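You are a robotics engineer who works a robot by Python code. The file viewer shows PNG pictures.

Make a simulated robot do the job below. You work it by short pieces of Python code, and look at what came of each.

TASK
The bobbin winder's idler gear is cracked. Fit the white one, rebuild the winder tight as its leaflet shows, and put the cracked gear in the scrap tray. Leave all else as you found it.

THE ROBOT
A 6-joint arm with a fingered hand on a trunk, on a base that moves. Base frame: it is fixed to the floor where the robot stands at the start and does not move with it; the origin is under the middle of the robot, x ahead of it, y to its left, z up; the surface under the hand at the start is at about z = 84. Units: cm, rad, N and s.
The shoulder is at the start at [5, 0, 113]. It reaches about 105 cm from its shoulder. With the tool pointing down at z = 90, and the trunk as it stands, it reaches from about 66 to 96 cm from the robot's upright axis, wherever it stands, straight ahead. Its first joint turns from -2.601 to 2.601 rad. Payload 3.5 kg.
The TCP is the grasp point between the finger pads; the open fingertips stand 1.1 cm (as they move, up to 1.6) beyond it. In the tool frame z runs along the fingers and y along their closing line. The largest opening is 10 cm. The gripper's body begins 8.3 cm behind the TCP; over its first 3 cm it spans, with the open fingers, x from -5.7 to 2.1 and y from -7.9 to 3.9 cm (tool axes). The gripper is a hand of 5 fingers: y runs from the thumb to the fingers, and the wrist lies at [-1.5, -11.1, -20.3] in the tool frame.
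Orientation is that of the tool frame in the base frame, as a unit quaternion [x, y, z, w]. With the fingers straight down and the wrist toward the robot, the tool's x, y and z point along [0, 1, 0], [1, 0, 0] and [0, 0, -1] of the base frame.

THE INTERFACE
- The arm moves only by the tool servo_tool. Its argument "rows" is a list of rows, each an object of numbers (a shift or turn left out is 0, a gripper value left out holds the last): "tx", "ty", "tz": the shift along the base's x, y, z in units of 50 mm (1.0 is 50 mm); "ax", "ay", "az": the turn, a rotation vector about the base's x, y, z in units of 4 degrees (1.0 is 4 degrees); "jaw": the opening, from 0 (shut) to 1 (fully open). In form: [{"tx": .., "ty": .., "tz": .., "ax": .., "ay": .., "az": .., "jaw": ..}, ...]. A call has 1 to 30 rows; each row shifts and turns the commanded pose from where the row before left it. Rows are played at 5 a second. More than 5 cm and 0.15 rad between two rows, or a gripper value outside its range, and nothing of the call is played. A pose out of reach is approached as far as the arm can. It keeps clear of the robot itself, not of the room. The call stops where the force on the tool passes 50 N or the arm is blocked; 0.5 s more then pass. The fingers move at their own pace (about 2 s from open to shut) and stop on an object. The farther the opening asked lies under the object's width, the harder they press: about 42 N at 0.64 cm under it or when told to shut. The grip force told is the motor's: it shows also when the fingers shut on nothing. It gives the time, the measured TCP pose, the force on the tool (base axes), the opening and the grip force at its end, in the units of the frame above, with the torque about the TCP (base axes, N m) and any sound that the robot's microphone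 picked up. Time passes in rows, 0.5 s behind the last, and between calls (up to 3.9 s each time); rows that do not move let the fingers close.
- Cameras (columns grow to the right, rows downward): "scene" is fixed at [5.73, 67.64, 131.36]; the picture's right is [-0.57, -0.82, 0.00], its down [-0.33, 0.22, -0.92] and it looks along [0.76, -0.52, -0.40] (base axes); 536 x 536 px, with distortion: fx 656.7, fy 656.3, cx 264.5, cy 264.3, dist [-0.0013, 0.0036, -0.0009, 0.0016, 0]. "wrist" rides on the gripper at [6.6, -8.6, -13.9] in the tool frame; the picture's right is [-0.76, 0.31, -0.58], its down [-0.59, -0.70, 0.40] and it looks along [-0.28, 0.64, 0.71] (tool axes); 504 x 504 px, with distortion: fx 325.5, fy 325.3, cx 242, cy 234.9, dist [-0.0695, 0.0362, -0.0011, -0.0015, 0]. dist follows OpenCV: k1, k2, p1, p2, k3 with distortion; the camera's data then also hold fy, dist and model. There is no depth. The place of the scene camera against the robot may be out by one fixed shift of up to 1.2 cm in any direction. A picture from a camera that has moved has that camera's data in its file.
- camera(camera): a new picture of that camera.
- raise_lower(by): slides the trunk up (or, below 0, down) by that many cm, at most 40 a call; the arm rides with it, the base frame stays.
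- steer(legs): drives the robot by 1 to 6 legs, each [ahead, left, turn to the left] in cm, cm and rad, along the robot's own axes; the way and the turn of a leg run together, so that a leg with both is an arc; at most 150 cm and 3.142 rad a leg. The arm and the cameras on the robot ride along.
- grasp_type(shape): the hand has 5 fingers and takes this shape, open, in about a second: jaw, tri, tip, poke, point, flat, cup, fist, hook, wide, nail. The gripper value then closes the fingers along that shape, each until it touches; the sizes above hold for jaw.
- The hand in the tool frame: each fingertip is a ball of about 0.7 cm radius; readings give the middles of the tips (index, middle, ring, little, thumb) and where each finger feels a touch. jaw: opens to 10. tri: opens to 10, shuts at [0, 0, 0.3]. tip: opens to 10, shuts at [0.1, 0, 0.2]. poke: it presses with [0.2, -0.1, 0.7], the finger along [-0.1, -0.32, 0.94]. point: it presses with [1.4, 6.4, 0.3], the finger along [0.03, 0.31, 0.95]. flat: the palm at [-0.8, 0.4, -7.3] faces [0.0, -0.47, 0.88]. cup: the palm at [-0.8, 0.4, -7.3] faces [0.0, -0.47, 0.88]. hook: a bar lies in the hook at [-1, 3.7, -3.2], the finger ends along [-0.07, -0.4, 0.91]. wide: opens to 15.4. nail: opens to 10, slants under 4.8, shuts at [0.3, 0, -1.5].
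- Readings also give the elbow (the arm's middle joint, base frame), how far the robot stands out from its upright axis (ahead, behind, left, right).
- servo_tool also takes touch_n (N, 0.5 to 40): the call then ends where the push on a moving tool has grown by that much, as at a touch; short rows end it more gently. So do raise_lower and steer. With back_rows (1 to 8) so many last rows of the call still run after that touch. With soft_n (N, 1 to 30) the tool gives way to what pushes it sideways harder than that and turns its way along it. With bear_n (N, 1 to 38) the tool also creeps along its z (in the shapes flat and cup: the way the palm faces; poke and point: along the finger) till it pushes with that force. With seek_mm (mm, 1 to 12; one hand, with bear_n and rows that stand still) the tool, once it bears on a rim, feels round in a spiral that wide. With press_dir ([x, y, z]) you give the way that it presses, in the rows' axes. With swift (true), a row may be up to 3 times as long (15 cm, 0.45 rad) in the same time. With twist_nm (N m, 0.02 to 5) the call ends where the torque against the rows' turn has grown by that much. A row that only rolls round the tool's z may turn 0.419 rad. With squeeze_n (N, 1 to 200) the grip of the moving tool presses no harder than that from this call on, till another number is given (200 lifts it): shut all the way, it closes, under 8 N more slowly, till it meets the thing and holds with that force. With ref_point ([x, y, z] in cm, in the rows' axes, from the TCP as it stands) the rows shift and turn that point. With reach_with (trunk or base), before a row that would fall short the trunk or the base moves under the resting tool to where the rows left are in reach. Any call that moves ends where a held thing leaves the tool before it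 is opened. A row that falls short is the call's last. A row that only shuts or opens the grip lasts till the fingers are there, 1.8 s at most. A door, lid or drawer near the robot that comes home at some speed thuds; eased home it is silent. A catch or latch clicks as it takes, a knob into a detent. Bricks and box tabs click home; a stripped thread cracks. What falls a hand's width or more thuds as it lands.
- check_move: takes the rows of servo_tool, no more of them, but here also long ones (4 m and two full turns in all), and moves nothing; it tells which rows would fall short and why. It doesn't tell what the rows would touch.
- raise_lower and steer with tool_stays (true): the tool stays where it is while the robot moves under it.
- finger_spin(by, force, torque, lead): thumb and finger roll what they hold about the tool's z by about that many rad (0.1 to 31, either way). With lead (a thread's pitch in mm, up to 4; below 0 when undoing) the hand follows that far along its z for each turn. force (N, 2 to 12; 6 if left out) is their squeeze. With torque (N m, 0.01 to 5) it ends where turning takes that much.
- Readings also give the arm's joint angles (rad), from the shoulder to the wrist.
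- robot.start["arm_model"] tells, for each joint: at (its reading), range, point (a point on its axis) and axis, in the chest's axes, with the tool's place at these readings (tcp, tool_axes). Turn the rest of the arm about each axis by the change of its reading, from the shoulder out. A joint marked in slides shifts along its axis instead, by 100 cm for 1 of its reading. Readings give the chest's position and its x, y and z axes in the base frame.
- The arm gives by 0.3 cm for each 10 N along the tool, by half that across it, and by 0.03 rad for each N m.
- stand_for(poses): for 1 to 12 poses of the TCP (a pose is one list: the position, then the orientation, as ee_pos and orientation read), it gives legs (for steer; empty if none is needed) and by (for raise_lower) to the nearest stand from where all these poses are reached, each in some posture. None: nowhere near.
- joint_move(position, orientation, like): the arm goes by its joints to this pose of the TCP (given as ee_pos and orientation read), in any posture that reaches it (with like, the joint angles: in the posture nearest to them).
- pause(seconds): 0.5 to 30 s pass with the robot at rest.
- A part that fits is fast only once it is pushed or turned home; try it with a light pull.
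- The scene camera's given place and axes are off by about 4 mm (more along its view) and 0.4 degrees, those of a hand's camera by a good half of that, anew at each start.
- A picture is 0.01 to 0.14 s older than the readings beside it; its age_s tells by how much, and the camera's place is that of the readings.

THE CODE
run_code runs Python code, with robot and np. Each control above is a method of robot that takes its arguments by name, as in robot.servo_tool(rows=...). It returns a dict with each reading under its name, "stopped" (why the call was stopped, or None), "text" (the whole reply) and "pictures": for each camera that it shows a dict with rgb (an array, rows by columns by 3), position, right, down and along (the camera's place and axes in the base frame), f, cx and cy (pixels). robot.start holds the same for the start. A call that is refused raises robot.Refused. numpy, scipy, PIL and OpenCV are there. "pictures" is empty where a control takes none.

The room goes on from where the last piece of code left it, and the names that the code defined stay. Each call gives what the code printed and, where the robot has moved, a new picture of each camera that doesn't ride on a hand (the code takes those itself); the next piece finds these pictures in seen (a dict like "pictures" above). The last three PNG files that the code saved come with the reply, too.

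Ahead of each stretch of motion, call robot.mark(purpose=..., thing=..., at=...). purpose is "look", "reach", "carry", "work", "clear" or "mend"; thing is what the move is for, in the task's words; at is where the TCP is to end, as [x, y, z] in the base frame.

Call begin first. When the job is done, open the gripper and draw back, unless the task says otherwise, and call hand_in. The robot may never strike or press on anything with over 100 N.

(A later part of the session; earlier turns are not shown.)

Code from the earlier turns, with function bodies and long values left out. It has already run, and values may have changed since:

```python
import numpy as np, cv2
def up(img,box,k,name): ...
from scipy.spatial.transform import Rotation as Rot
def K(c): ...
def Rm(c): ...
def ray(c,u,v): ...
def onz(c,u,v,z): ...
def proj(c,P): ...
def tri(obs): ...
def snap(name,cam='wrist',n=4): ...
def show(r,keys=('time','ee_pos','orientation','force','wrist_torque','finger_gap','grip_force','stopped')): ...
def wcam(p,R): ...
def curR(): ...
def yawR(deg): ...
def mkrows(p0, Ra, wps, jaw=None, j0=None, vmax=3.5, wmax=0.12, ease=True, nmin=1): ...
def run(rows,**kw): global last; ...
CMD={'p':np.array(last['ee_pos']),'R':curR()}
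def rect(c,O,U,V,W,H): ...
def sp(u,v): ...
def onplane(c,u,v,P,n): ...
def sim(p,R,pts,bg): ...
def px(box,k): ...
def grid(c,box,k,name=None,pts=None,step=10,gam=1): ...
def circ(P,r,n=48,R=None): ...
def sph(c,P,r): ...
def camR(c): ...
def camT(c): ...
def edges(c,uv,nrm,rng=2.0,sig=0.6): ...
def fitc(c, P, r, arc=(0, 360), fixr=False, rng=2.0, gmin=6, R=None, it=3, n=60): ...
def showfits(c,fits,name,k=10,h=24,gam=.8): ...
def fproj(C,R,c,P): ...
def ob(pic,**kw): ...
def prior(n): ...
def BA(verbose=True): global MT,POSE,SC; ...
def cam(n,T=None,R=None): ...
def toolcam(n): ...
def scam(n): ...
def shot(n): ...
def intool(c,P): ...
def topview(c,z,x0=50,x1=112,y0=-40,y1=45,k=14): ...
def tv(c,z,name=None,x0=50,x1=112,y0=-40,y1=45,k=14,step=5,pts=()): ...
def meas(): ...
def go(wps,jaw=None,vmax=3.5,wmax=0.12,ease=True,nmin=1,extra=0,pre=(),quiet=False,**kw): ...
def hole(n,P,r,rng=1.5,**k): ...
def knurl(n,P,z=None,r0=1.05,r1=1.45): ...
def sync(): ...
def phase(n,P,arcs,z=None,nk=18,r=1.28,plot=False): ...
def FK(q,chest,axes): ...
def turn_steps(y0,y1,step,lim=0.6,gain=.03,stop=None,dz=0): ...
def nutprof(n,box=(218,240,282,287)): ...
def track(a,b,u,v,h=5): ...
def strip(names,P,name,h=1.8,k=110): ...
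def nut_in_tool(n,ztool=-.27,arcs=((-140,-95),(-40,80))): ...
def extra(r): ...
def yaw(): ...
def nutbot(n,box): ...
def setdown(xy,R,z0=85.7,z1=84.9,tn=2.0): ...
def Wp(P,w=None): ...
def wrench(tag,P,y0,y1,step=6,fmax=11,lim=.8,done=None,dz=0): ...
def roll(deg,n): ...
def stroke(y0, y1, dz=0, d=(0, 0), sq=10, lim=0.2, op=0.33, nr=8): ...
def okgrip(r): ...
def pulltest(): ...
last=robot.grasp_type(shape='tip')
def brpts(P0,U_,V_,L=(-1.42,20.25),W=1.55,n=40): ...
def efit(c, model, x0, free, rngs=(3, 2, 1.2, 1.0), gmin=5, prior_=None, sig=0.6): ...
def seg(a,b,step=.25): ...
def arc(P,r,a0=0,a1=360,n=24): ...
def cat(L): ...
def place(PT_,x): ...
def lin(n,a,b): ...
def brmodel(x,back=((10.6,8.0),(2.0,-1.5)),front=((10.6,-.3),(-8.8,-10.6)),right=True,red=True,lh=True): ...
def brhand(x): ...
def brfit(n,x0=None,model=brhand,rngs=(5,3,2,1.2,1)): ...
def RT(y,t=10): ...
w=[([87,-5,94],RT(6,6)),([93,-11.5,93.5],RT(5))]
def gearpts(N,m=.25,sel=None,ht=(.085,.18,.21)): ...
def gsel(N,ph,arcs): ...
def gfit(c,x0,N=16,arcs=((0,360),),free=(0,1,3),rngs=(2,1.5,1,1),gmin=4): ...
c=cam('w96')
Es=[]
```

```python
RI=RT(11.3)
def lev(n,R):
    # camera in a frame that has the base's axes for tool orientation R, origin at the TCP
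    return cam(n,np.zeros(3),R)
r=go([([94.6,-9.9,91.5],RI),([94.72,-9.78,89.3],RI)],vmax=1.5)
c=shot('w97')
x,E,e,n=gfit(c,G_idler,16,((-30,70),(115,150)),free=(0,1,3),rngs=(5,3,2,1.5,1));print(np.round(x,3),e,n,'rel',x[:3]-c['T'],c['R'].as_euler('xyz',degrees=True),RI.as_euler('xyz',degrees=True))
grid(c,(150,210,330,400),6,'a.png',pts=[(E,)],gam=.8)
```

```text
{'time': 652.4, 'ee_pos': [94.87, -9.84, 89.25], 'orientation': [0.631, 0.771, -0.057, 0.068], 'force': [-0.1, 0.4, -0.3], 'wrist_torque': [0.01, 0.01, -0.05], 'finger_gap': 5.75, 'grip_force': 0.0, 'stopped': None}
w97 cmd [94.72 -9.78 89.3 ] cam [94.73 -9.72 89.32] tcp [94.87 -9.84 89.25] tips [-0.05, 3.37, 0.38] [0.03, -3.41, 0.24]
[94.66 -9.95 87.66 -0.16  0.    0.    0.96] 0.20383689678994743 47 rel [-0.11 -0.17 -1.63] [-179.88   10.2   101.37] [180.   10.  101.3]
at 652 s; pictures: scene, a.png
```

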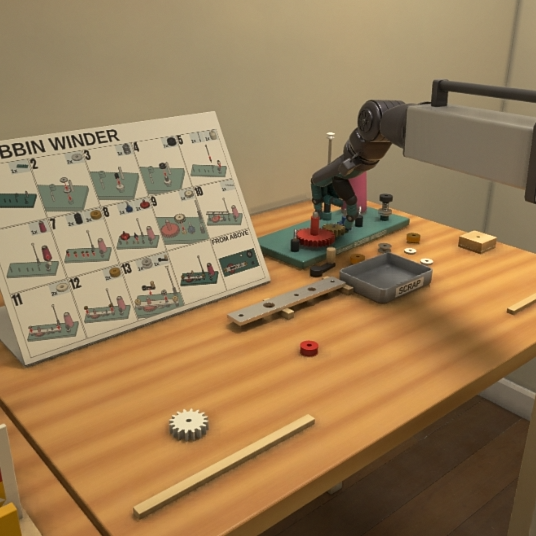

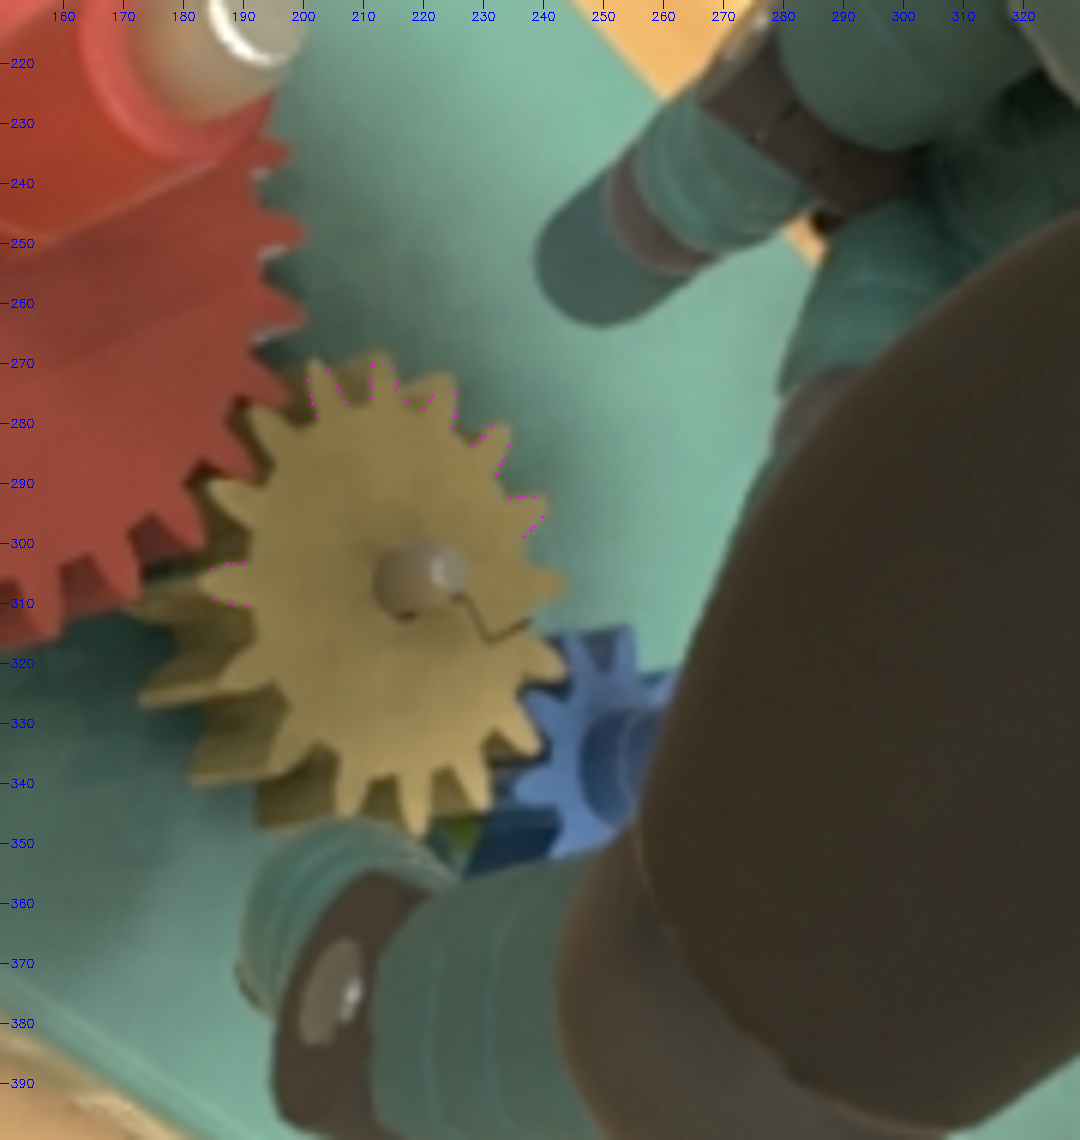

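```python
p=CMD['p']+[-.13,-.12,-1.82]
r=go([(p,RI)],vmax=.45,touch_n=2.5)
if not r['stopped']:
    r=run([{'jaw':0.0},{},{},{}],squeeze_n=8);show(r);print(r['fingertips'],r.get('touch'),r.get('mean force'))
c=shot('w98')
x,E,e,n=gfit(c,G_idler,16,((-60,-20),(35,70),(115,150),(215,250)),free=(0,1,3),rngs=(5,3,2,1.5,1));print(np.round(x,3),e,n,'rel',x[:3]-c['T'])
grid(c,(150,200,330,390),6,'a.png',pts=[(E,)],gam=.8)
```

```text
{'time': 653.9, 'ee_pos': [94.77, -9.82, 87.68], 'orientation': [0.631, 0.771, -0.057, 0.068], 'force': [0.3, -0.2, 0.8], 'wrist_torque': [-0.01, 0.0, 0.02], 'finger_gap': 5.75, 'grip_force': 0.0, 'stopped': None}
{'time': 656.6, 'ee_pos': [94.82, -9.81, 87.68], 'orientation': [0.631, 0.771, -0.057, 0.068], 'force': [1.9, 0.5, -0.7], 'wrist_torque': [-0.03, -0.02, 0.0], 'finger_gap': 3.92, 'grip_force': 5.4, 'stopped': None}
[[-0.01, 2.53, 0.39], [-0.73, -1.5, -4.44], [-2.31, -1.89, -5.22], [-3.17, -1.74, -6.07], [-0.05, -2.54, 0.32]] [[0.04, 2.3, 0.32], None, None, None, [0.1, -2.12, 0.22]] [0.88, 0.26, -0.12]
w98 cmd [94.59 -9.9  87.48] cam [94.79 -9.9  87.7 ] tcp [94.82 -9.81 87.68] tips [-0.01, 2.53, 0.39] [-0.05, -2.54, 0.32]
[94.78 -9.87 87.66  0.4   0.    0.    0.96] 0.09892425376683908 56 rel [ 0.05 -0.    0.04]
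at 657 s; pictures: scene, a.png
```

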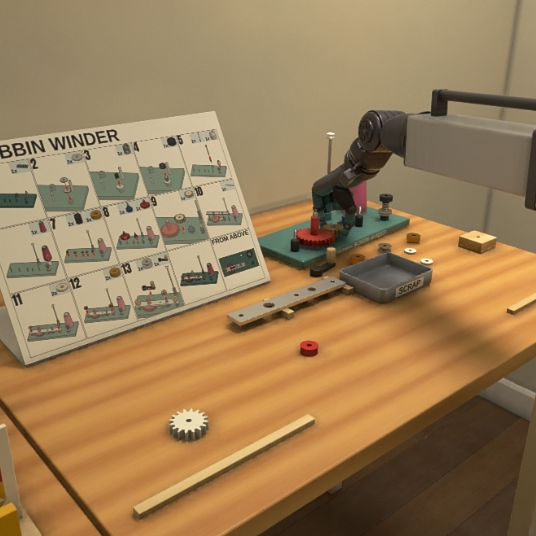

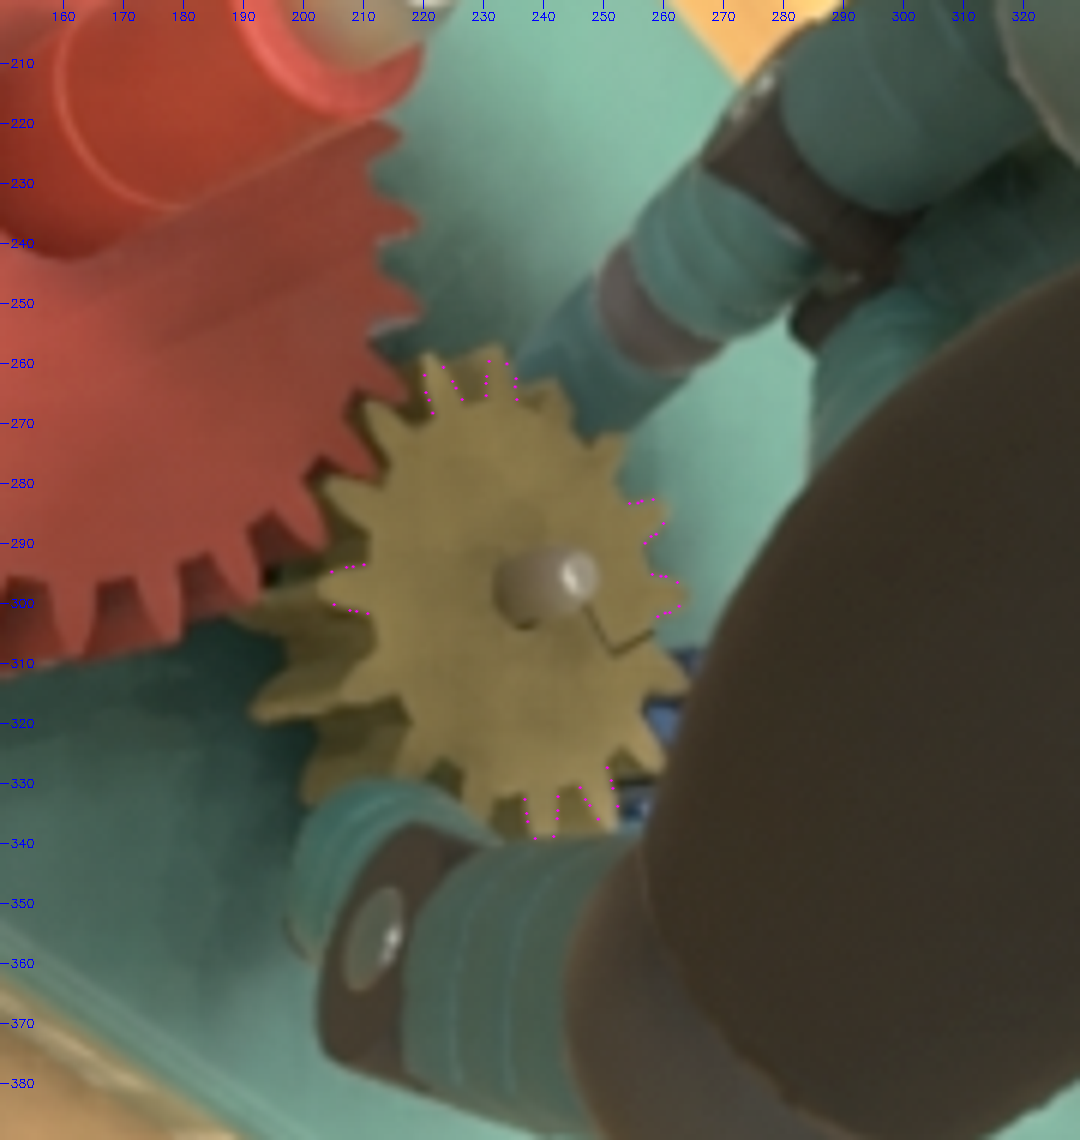

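```python
P_ID=CMD['p'].copy()
robot.mark(purpose='carry',thing='cracked idler gear',at=[75.9,-5.6,85.6])
r=go([(P_ID+[.05,0,.3],RI),(P_ID+[.05,0,2.2],RI)],vmax=.3,touch_n=4)
c=shot('w99');grid(c,(130,200,330,400),5,'a.png',gam=.8)
if not r['stopped'] and r.get('touch'):
    r=go([(P_ID+[-.5,-.1,4.2],RI),([89.5,-10.8,93.2],RI)],vmax=2)
    snap('w100',n=10);c=shot('w100');grid(c,(100,130,360,400),4,'b.png',gam=.8)
```

```text
{'time': 658.8, 'ee_pos': [94.77, -10.02, 89.78], 'orientation': [0.631, 0.771, -0.057, 0.068], 'force': [-0.8, -0.3, 0.2], 'wrist_torque': [-0.01, 0.02, -0.02], 'finger_gap': 3.81, 'grip_force': 8.4, 'stopped': None}
touch: [[0.2, 2.28, 0.3], -, -, -, [0.08, -2.22, 0.34]]
w99 cmd [94.64 -9.9  89.68] cam [94.84 -9.98 89.88] tcp [ 94.77 -10.02  89.78] tips [0.06, 2.34, 0.39] [-0.05, -2.54, 0.32]
{'time': 660.3, 'ee_pos': [89.49, -10.84, 93.41], 'orientation': [0.631, 0.77, -0.056, 0.068], 'force': [-0.2, 0.2, 0.4], 'wrist_torque': [0.02, -0.02, -0.02], 'finger_gap': 3.89, 'grip_force': 4.6, 'stopped': None}
touch: [[0.08, 2.28, 0.34], -, -, -, [0.12, -2.08, 0.23]]
w100 cmd [ 89.5 -10.8  93.2] cam [ 89.61 -10.77  93.39] tcp [ 89.49 -10.84  93.41] tips [0.06, 2.52, 0.41] [0.07, -2.58, 0.1]
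at 660 s; pictures: scene, a.png, b.png
```

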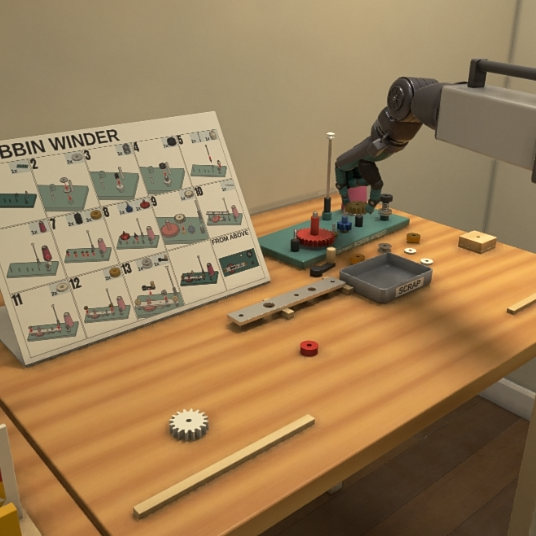

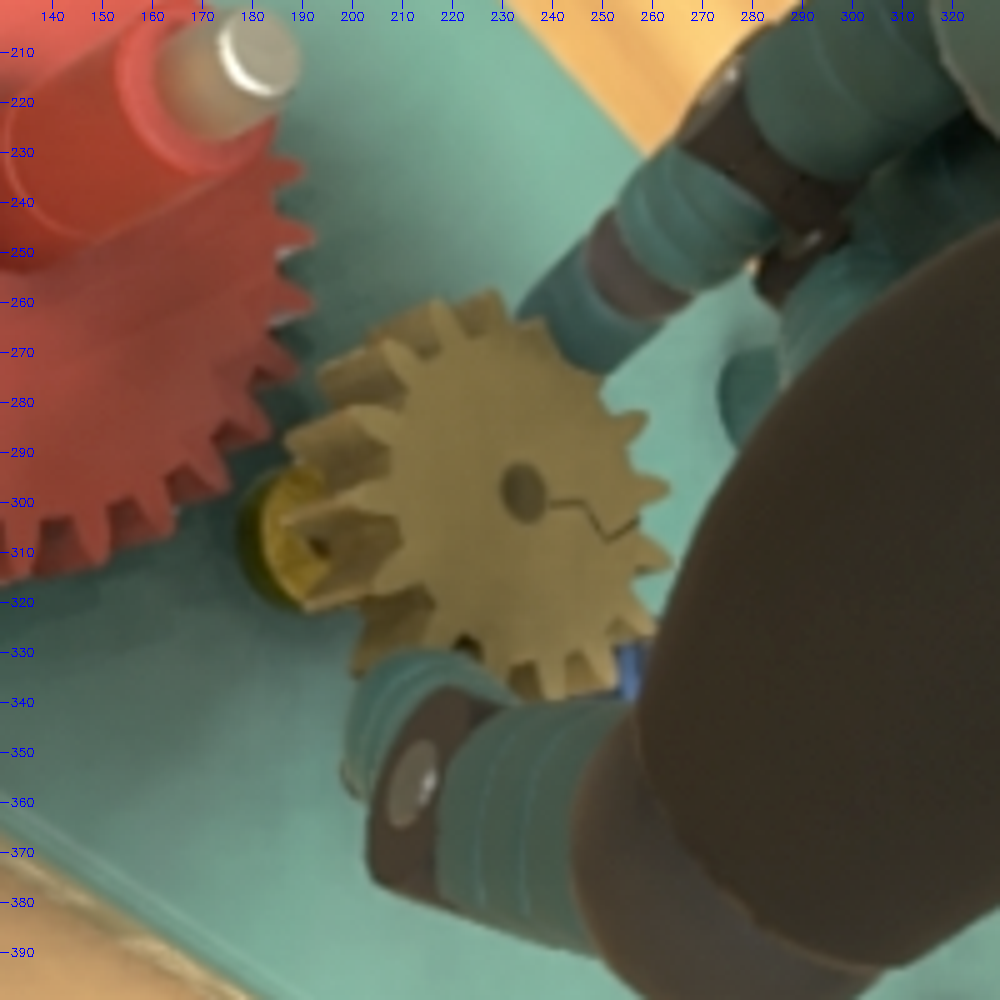

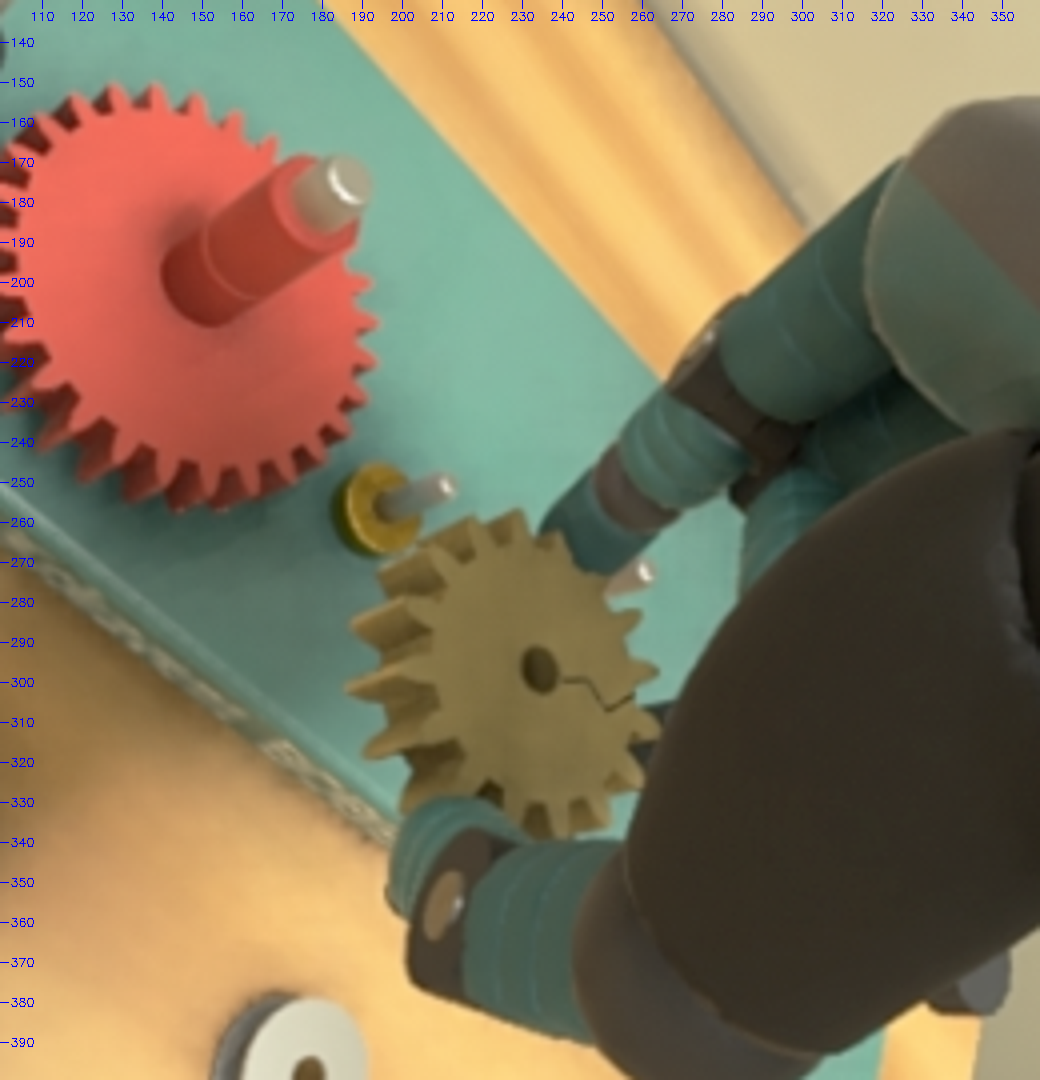

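```python
r=go([([79,-6.5,92],RT(6,6)),([75.9,-5.6,89],RT(3,4)),([75.9,-5.6,86.3],RT(3,4))],vmax=2.5)
c=shot('w101');grid(c,(0,100,450,504),2,'a.png',gam=.8,step=50)
r=go([([75.9,-5.6,84.9],RT(3,4))],vmax=.2,ease=False,touch_n=2)
print(r.get('touch'))
```

```text
{'time': 662.6, 'ee_pos': [76.16, -5.61, 86.48], 'orientation': [0.689, 0.724, -0.024, 0.023], 'force': [-0.8, 0.2, 0.2], 'wrist_torque': [0.0, -0.03, 0.01], 'finger_gap': 3.11, 'grip_force': 4.0, 'stopped': None}
touch: [[0.17, 2.15, 0.43], -, -, -, [0.13, -2.22, 0.3]]
w101 cmd [75.9 -5.6 86.3] cam [76.11 -5.64 86.37] tcp [76.16 -5.61 86.48] tips [0.07, 2.44, 0.39] [0.05, -2.66, 0.3]
{'time': 664.2, 'ee_pos': [75.96, -5.66, 85.64], 'orientation': [0.689, 0.724, -0.024, 0.023], 'force': [0.4, -0.1, -0.7], 'wrist_torque': [0.04, -0.01, 0.0], 'finger_gap': 3.77, 'grip_force': 4.7, 'stopped': "stopped in row 6: the force on the tool changed by as much as was asked; the commanded pose now lies on the row's line, as far along as the tool got"}
touch: [[0.01, 2.19, 0.3], -, -, -, [0.14, -2.14, 0.24]]
[[0.01, 2.19, 0.3], None, None, None, [0.14, -2.14, 0.24]]
at 664 s; pictures: scene, a.png
```

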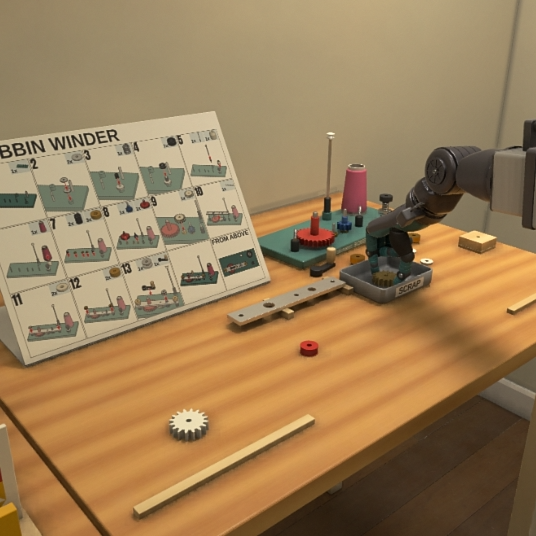

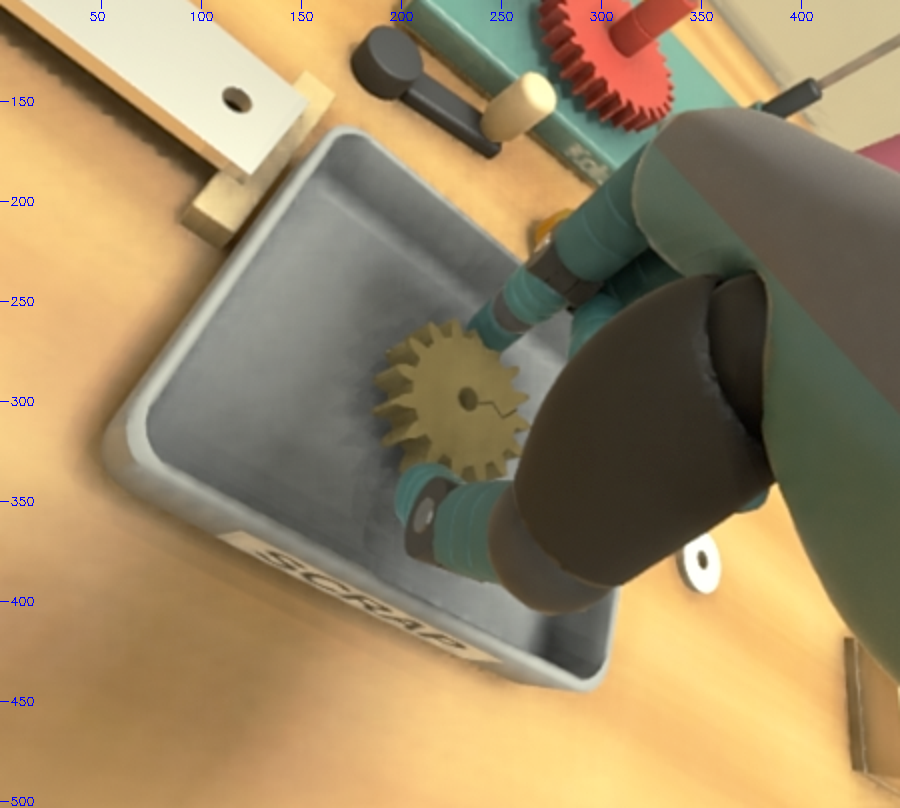

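```python
robot.mark(purpose='clear',thing='cracked idler gear',at=[75.5,-4,90])
r=run([{'jaw':.56},{},{}]);show(r)
p=CMD['p'].copy()
r=go([(p+[0,0,3],CMD['R']),([75.5,-4,90],RT(6,5))],vmax=1.5)
c=shot('w102');grid(c,(0,100,450,504),2,'a.png',gam=.8,step=50)
snap('s80','scene',n=12);s=scam('s80')
best=None
for ph in np.arange(0,22.5,3):
    x,E,e,n=gfit(s,[60.13,40.47,85.3,ph,0,0,.96],16,free=(0,1,3),rngs=(2,1.5,1,1));print(np.round(x,2),round(e,2),n)
    if best is None or e/n<best[0]: best=(e/n,x,E)
G_w=best[1]
grid(s,(160,400,220,450),14,'b.png',pts=[(best[2],)])
for y in [20,30,40,50]:
    t=robot.check_move(rows=mkrows(CMD['p'],CMD['R'],[([70,20,92],RT(y*.6)),([60.2,40.4,90],RT(y)),([60.2,40.4,85.3],RT(y))],vmax=4.5))['text'];print(y,t[:500])
```

```text
{'time': 666.1, 'ee_pos': [75.97, -5.56, 85.72], 'orientation': [0.689, 0.724, -0.025, 0.023], 'force': [-0.1, 0.2, 0.8], 'wrist_torque': [0.01, 0.05, 0.0], 'finger_gap': 5.81, 'grip_force': 0.2, 'stopped': None}
{'time': 667.5, 'ee_pos': [75.49, -4.02, 90.22], 'orientation': [0.669, 0.742, -0.033, 0.031], 'force': [0.1, -0.1, -0.7], 'wrist_torque': [-0.02, 0.02, 0.01], 'finger_gap': 5.73, 'grip_force': 0.1, 'stopped': None}
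w102 cmd [75.5 -4.  90. ] cam [75.61 -3.92 90.22] tcp [75.49 -4.02 90.22] tips [0.0, 3.52, 0.39] [-0.02, -3.63, 0.25]
[60.16 40.49 85.3   7.93  0.    0.    0.96] 0.1 128
[60.16 40.49 85.3   7.94  0.    0.    0.96] 0.1 128
[60.16 40.49 85.3   7.95  0.    0.    0.96] 0.1 128
[60.16 40.49 85.3   7.95  0.    0.    0.96] 0.1 128
[60.16 40.49 85.3   7.93  0.    0.    0.96] 0.1 128
[60.16 40.49 85.3   7.94  0.    0.    0.96] 0.1 128
[59.94 40.43 85.3  14.27  0.    0.    0.96] 0.29 101
[59.95 40.51 85.3  24.97  0.    0.    0.96] 0.2 92
20 every row is in reach
fingertips at the last pose, as now bent (base frame): [[63.6, 41.5, 85.0], [59.4, 39.7, 88.7], [59.4, 38.3, 89.9], [59.7, 37.6, 90.8], [57.0, 39.1, 85.1]]
30 every row is in reach
fingertips at the last pose, as now bent (base frame): [[63.4, 42.0, 85.0], [59.5, 39.5, 88.7], [59.8, 38.1, 89.9], [60.2, 37.5, 90.8], [57.2, 38.5, 85.1]]
40 every row is in reach
fingertips at the last pose, as now bent (base frame): [[63.0, 42.5, 85.0], [59.7, 39.4, 88.7], [60.2, 38.1, 89.9], [60.6, 37.5, 90.8], [57.6, 38.0, 85.1]]
50 every row is in reach
fingertips at the last pose, as now bent (base frame): [[62.6, 43.0, 85.0], [59.9, 39.3, 88.7], [60.6, 38.1, 89.9], [61.1, 37.6, 90.8], [58.1, 37.6, 85.1]]
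at 668 s; pictures: scene, a.png, b.png
```

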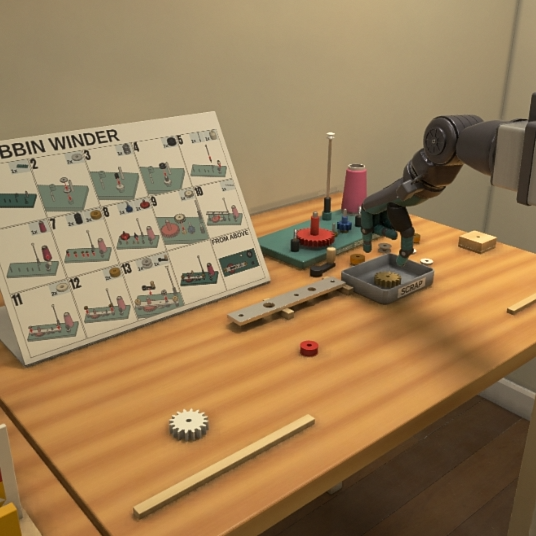

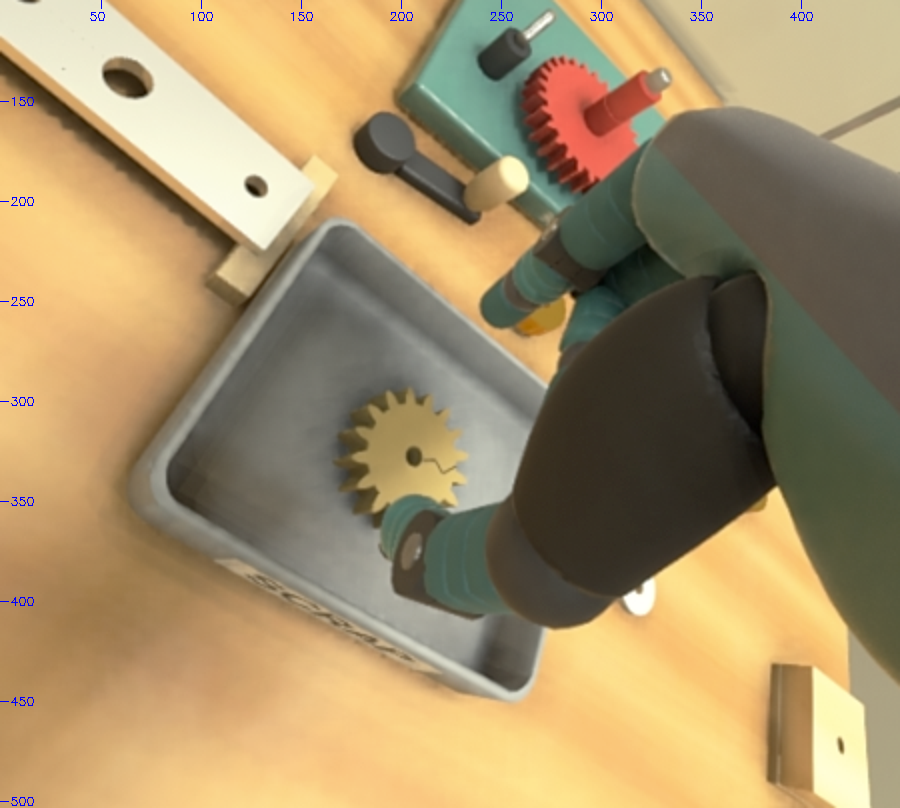

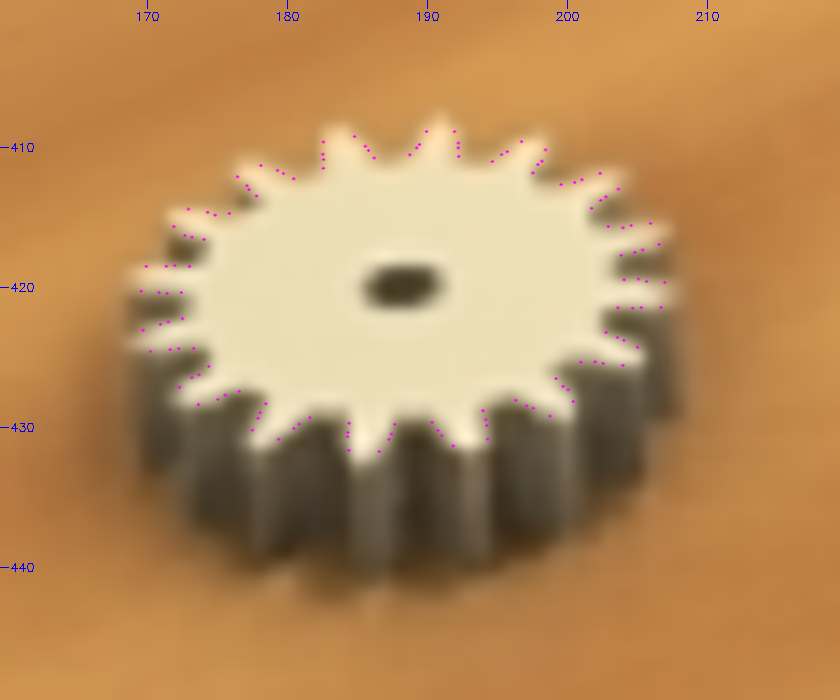

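```python
RG=RT(41.7)
robot.mark(purpose='reach',thing='white gear',at=[60.16,40.5,85.4])
r=go([([69,20,92],RT(25,8)),([61,38.5,90.5],RG),([60.16,40.5,87.6],RG)],vmax=4)
c=shot('w103')
x,E,e,n=gfit(c,G_w,16,((0,200),),free=(0,1,3),rngs=(6,4,3,2,1.5,1));print(np.round(x,3),e,n,'rel',x[:3]-c['T'],c['R'].as_euler('xyz',degrees=True),RG.as_euler('xyz',degrees=True))
x2,E,e,n=gfit(c,x,16,((-80,180),),free=(0,1,2,3),rngs=(2,1.5,1));print(np.round(x2,3),e,n,'rel',x2[:3]-c['T'])
grid(c,(140,220,320,400),6,'a.png',pts=[(E,)],gam=1)
print(r['joint angles'])
```

```text
{'time': 668.8, 'ee_pos': [72.81, 5.9, 90.63], 'orientation': [0.615, 0.787, -0.035, 0.041], 'force': [0.4, 0.4, 0.3], 'wrist_torque': [0.02, -0.02, 0.03], 'finger_gap': 5.77, 'grip_force': 0.2, 'stopped': None}
w103 cmd [60.16 40.5  87.6 ] cam [73.    5.78 90.56] tcp [72.81  5.9  90.63] tips [0.0, 3.52, 0.39] [-0.02, -3.63, 0.25]
numpy/_core/fromnumeric.py:3860: RuntimeWarning: Mean of empty slice.
  return _methods._mean(a, axis=axis, dtype=dtype,
numpy/_core/_methods.py:144: RuntimeWarning: invalid value encountered in scalar divide
  ret = ret.dtype.type(ret / rcount)
[60.16 40.49 85.3   7.93  0.    0.    0.96] nan 0 rel [-8.5  23.09 -4.3 ] [-179.69    6.31  104.11] [180.   10.  131.7]
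[60.16 40.49 85.3   7.93  0.    0.    0.96] nan 0 rel [-8.5  23.09 -4.3 ]
[-0.079, 1.529, 0.0, 0.005, 0.017, -0.881, -0.208]
at 669 s; pictures: scene, a.png
```

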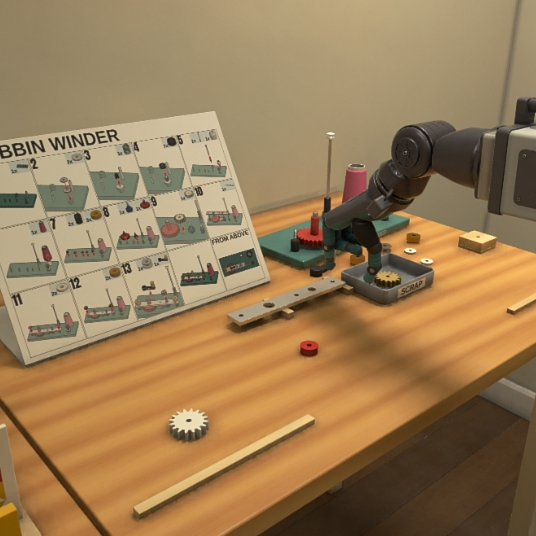

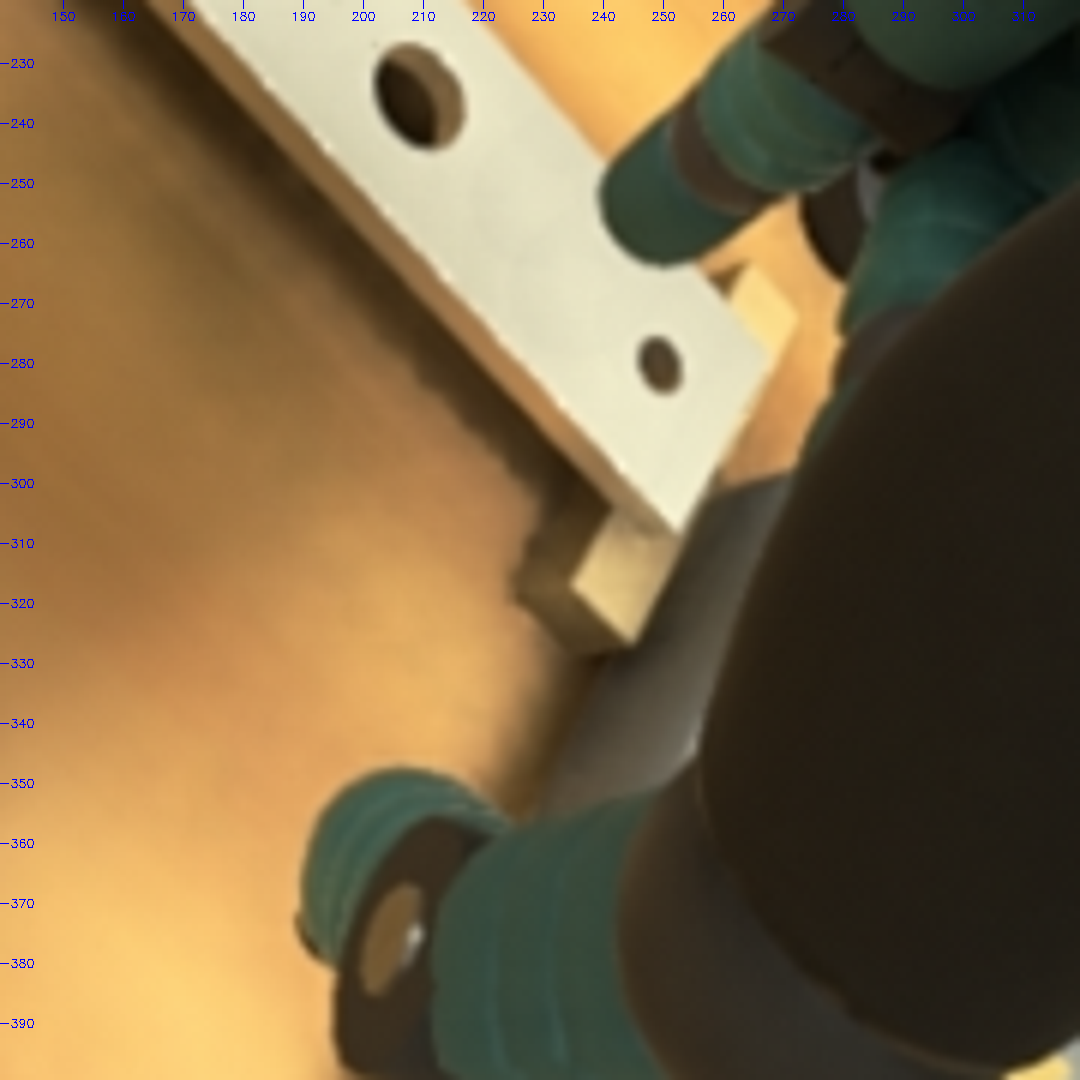

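```python
print(extra(last))
sync();print(CMD['p'],yaw())
def pol(r_,az,z): return np.array([8.87+r_*np.cos(np.radians(az)),r_*np.sin(np.radians(az)),z])
w=[(pol(66.5,14,91),RT(20,8)),(pol(66.5,26,91),RT(31,9)),(pol(66,36,90),RG),([60.16,40.5,87.6],RG)]
rows=mkrows(CMD['p'],CMD['R'],w,vmax=4)
print(robot.check_move(rows=rows+mkrows(w[-1][0],RG,[([60.16,40.5,85.2],RG)],vmax=1))['text'][:900])
```

```text
['out of reach, approached as far as the arm can: row 4 (row 4: joint 3 at its end (1 is at the shoulder); short by 2.8 cm and 0.035 rad)']
[72.91  5.84 90.59] 13.974822516459406
every row is in reach
fingertips at the last pose, as now bent (base frame): [[63.0, 42.9, 85.2], [59.7, 39.6, 88.9], [60.1, 38.2, 90.1], [60.7, 37.7, 91.0], [57.7, 38.2, 85.3]]
at 669 s; pictures: scene
```

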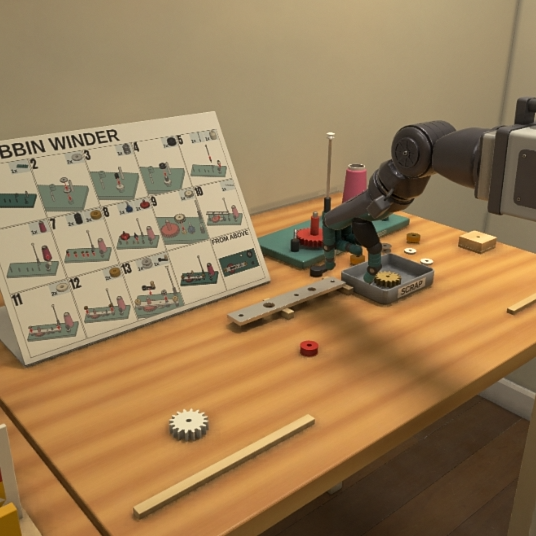

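```python
_go=go
def go(*a,**k):
    r=_go(*a,**k)
    if 'out of reach' in r['text']:
        print([l for l in r['text'].split('\n') if 'out of reach' in l]);sync();r['stopped']='short'
    return r
w=[(pol(68,13,91),RT(19,8)),(pol(68.5,26,91),RT(31,9)),(pol(66.5,36,90),RG),([60.16,40.5,87.6],RG)]
r=go(w,vmax=3.5)
if not r['stopped']:
    c=shot('w103')
    x,E,e,n=gfit(c,G_w,16,((0,200),),free=(0,1,3),rngs=(6,4,3,2,1.5,1));print(np.round(x,3),e,n,'rel',x[:3]-c['T'],c['R'].as_euler('xyz',degrees=True),RG.as_euler('xyz',degrees=True))
    x2,E,e,n=gfit(c,x,16,((-80,180),),free=(0,1,2,3),rngs=(2,1.5,1));print(np.round(x2,3),e,n,'rel',x2[:3]-c['T'])
    grid(c,(140,220,320,400),6,'a.png',pts=[(E,)],gam=1)
print(r['joint angles'])
```

```text
{'time': 672.5, 'ee_pos': [60.51, 40.65, 87.9], 'orientation': [0.409, 0.908, -0.037, 0.083], 'force': [0.2, 0.0, 0.1], 'wrist_torque': [0.01, 0.0, 0.03], 'finger_gap': 5.77, 'grip_force': 0.0, 'stopped': None}
w103 cmd [60.16 40.5  87.6 ] cam [60.52 40.66 87.86] tcp [60.51 40.65 87.9 ] tips [0.0, 3.52, 0.39] [-0.02, -3.63, 0.25]
[59.99 40.42 85.3   7.94  0.    0.    0.96] 0.10470885857667012 72 rel [-0.4  -0.18 -2.49] [-179.98   10.33  131.38] [180.   10.  131.7]
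[60.07 40.41 85.2   7.98  0.    0.    0.96] 0.10414609143129042 88 rel [-0.32 -0.19 -2.58]
[-0.754, 1.475, 0.0, 0.03, -0.218, -0.838, 0.063]
at 673 s; pictures: scene, a.png
```

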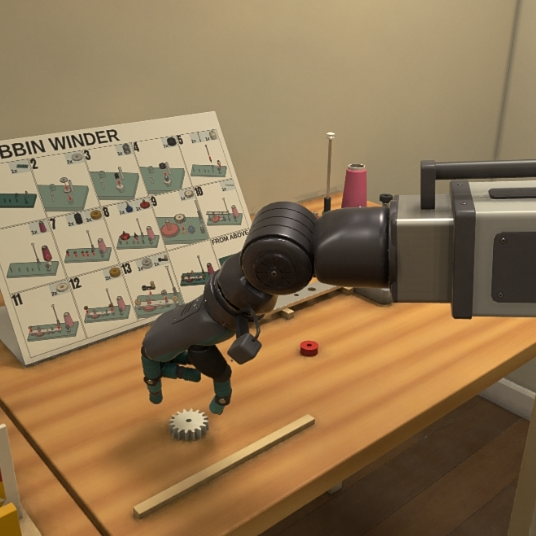

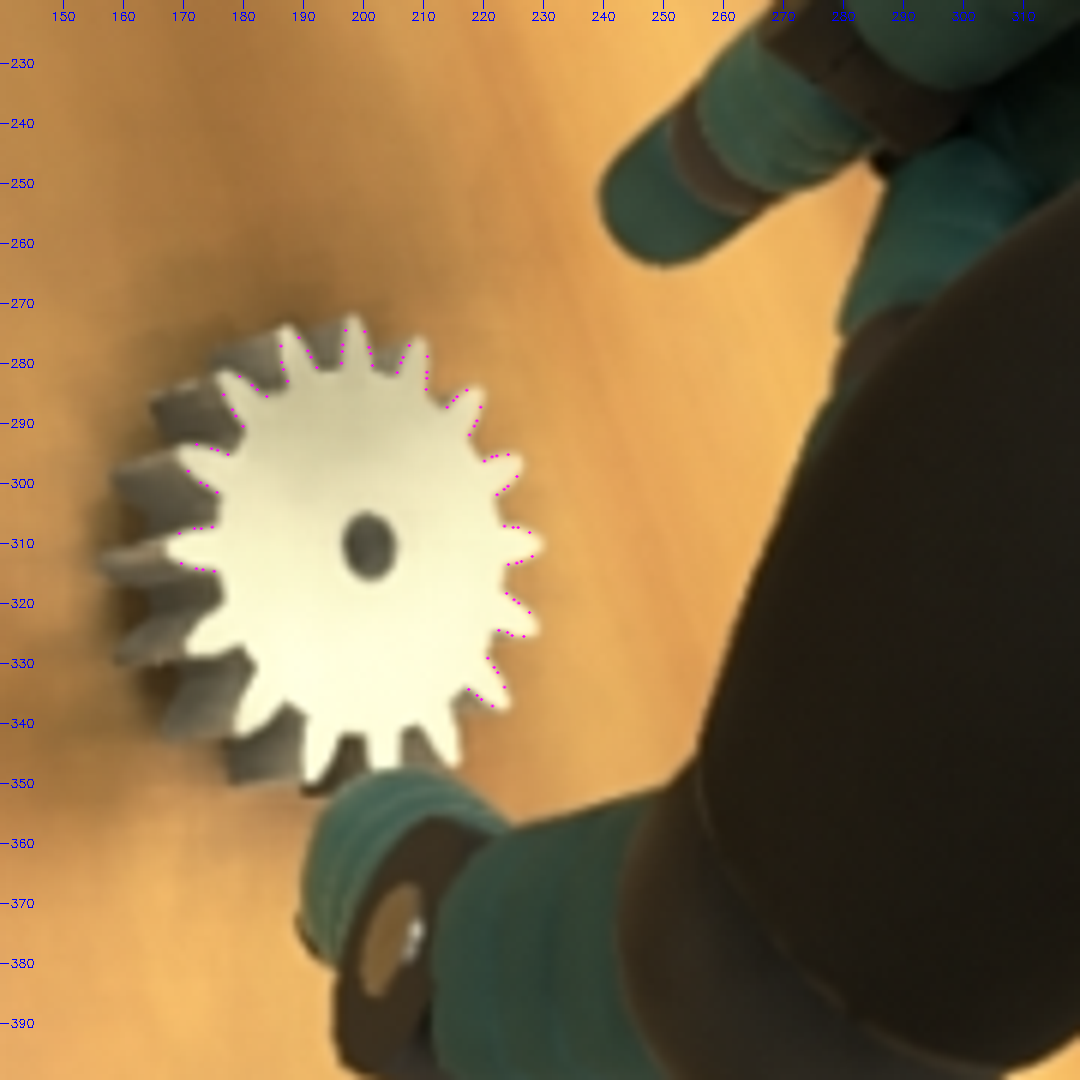

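```python
p=CMD['p']+[-.17,-.02,-2.5]
r=go([(p+[0,0,.7],RG),(p,RG)],vmax=.4,touch_n=2)
c=shot('w104')
x,E,e,n=gfit(c,x2,16,((-60,180),),free=(0,1,2,3),rngs=(5,3,2,1.5,1));print(np.round(x,3),e,n,'rel',x[:3]-c['T'],'tool',intool(c,x[:3]))
grid(c,(160,220,320,380),6,'a.png',pts=[(E,)],gam=1)
```

```text
{'time': 674.4, 'ee_pos': [60.18, 40.61, 85.36], 'orientation': [0.409, 0.908, -0.037, 0.083], 'force': [0.6, 0.7, -0.6], 'wrist_torque': [0.0, -0.01, 0.0], 'finger_gap': 5.77, 'grip_force': 0.1, 'stopped': None}
w104 cmd [59.99 40.48 85.1 ] cam [60.15 40.65 85.44] tcp [60.18 40.61 85.36] tips [0.0, 3.52, 0.39] [-0.02, -3.63, 0.25]
[60.23 40.44 85.12  8.09  0.    0.    0.96] 0.19824245661677345 88 rel [ 0.12 -0.14 -0.18] tool [-0.15  0.    0.21]
at 674 s; pictures: scene, a.png
```

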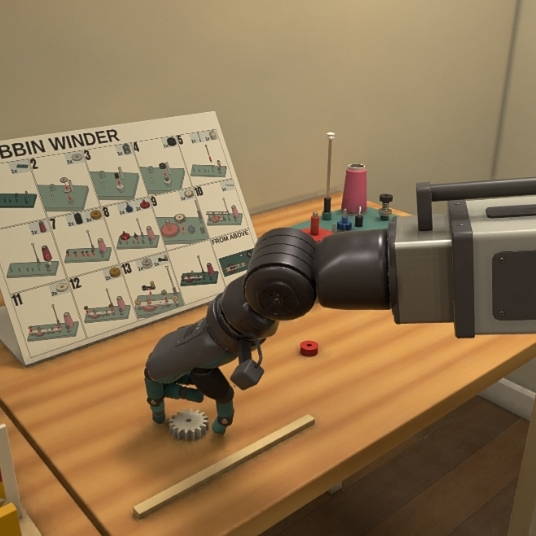

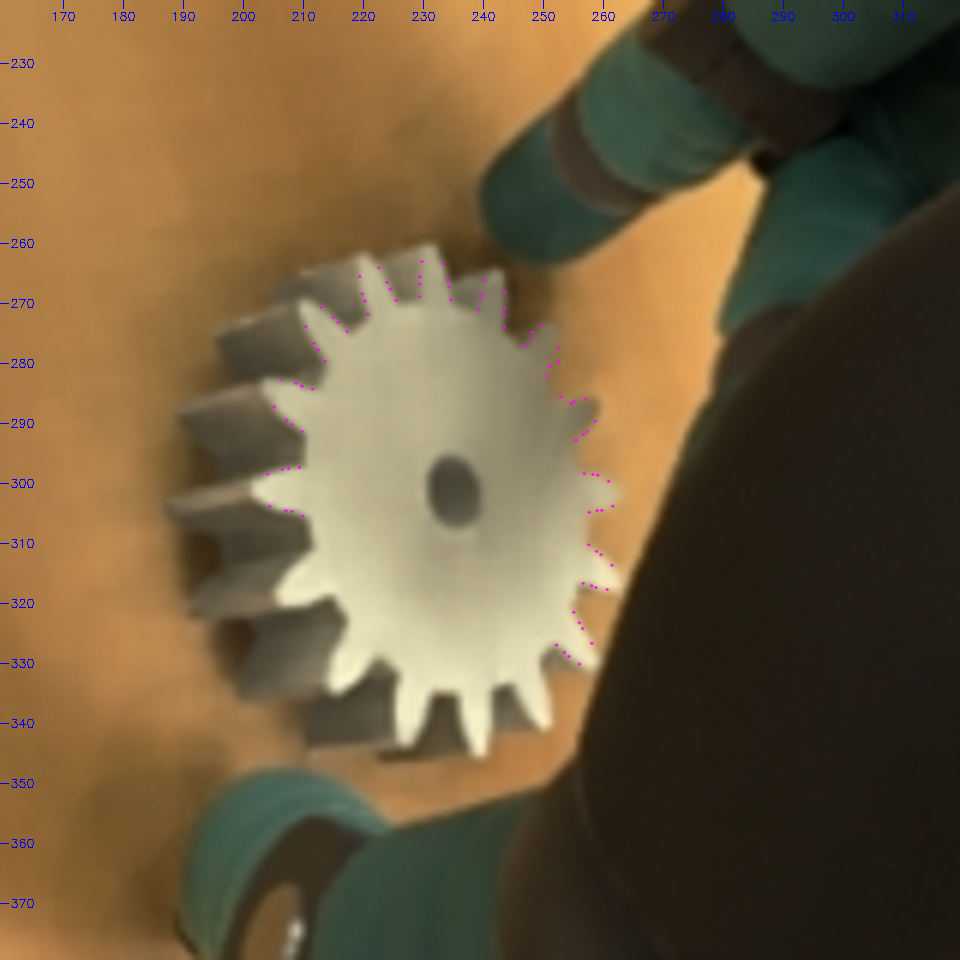

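```python
d=yawR(41.7).apply([-.1,-.03,0])
r=go([(CMD['p']+d+[0,0,-.22],RG)],vmax=.11,ease=False,touch_n=1.6)
r=run([{'jaw':0.0},{},{},{}],squeeze_n=11);show(r);print(r['fingertips'],r.get('touch'),r.get('mean force'))
c=shot('w105')
def ghand(n,R,x0=None,arcs=((-70,70),(110,150),(215,250)),free=(0,1,2,3,4,5),yaw0=0,rngs=(4,3,2,1.5,1)):
    # gear in a level frame at the TCP, X along the pinch
    cc=cam(n,np.zeros(3),R);x,E,e,m=gfit(cc,x0,16,arcs,free=free,rngs=rngs);print(n,np.round(x,2),round(e,2),m);return x,E
GH,E=ghand('w105',RT(0),[0,0,0,11.25,0,0,.96],arcs=((-85,135),(205,275)))
_=ghand('w98',RT(0),[0,0,0,11.25,0,0,.96],arcs=((-65,60),(100,135),(205,240)))
_=ghand('w100',RT(0),[0,0,0,11.25,0,0,.96],arcs=((-85,135),(205,275)))
grid(c,(160,220,320,380),6,'a.png',pts=[(E,)],gam=1)
```

```text
{'time': 675.5, 'ee_pos': [60.24, 40.5, 85.3], 'orientation': [0.409, 0.908, -0.037, 0.083], 'force': [-0.5, -0.2, 0.6], 'wrist_torque': [0.0, 0.02, -0.01], 'finger_gap': 5.78, 'grip_force': 0.1, 'stopped': None}
touch: [-, -, -, -, [0.36, -3.93, 1.15]]
{'time': 678.0, 'ee_pos': [60.23, 40.53, 85.29], 'orientation': [0.409, 0.908, -0.037, 0.083], 'force': [0.9, -0.6, 0.2], 'wrist_torque': [0.07, 0.0, 0.05], 'finger_gap': 3.4, 'grip_force': 11.0, 'stopped': None}
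[[0.08, 2.14, 0.37], [-0.8, -1.57, -4.65], [-2.32, -2.04, -5.36], [-3.18, -1.76, -6.09], [-0.01, -2.96, 0.32]] [[0.1, 1.77, 0.22], None, None, None, [-0.05, -2.53, 0.36]] [-0.11, -0.16, 0.63]
w105 cmd [60.03 40.39 84.88] cam [60.25 40.46 85.26] tcp [60.23 40.53 85.29] tips [0.08, 2.14, 0.37] [-0.01, -2.96, 0.32]
w105 [-0.87  0.87  1.25 13.2   3.14  2.6   0.96] 0.37 54
w98 [ 0.07 -0.03  0.01 11.44 -0.13 -0.34  0.96] 0.11 78
w100 [ 0.1   0.06 -0.06 11.27  1.67 -4.51  0.96] 0.19 94
at 678 s; pictures: scene, a.png
```

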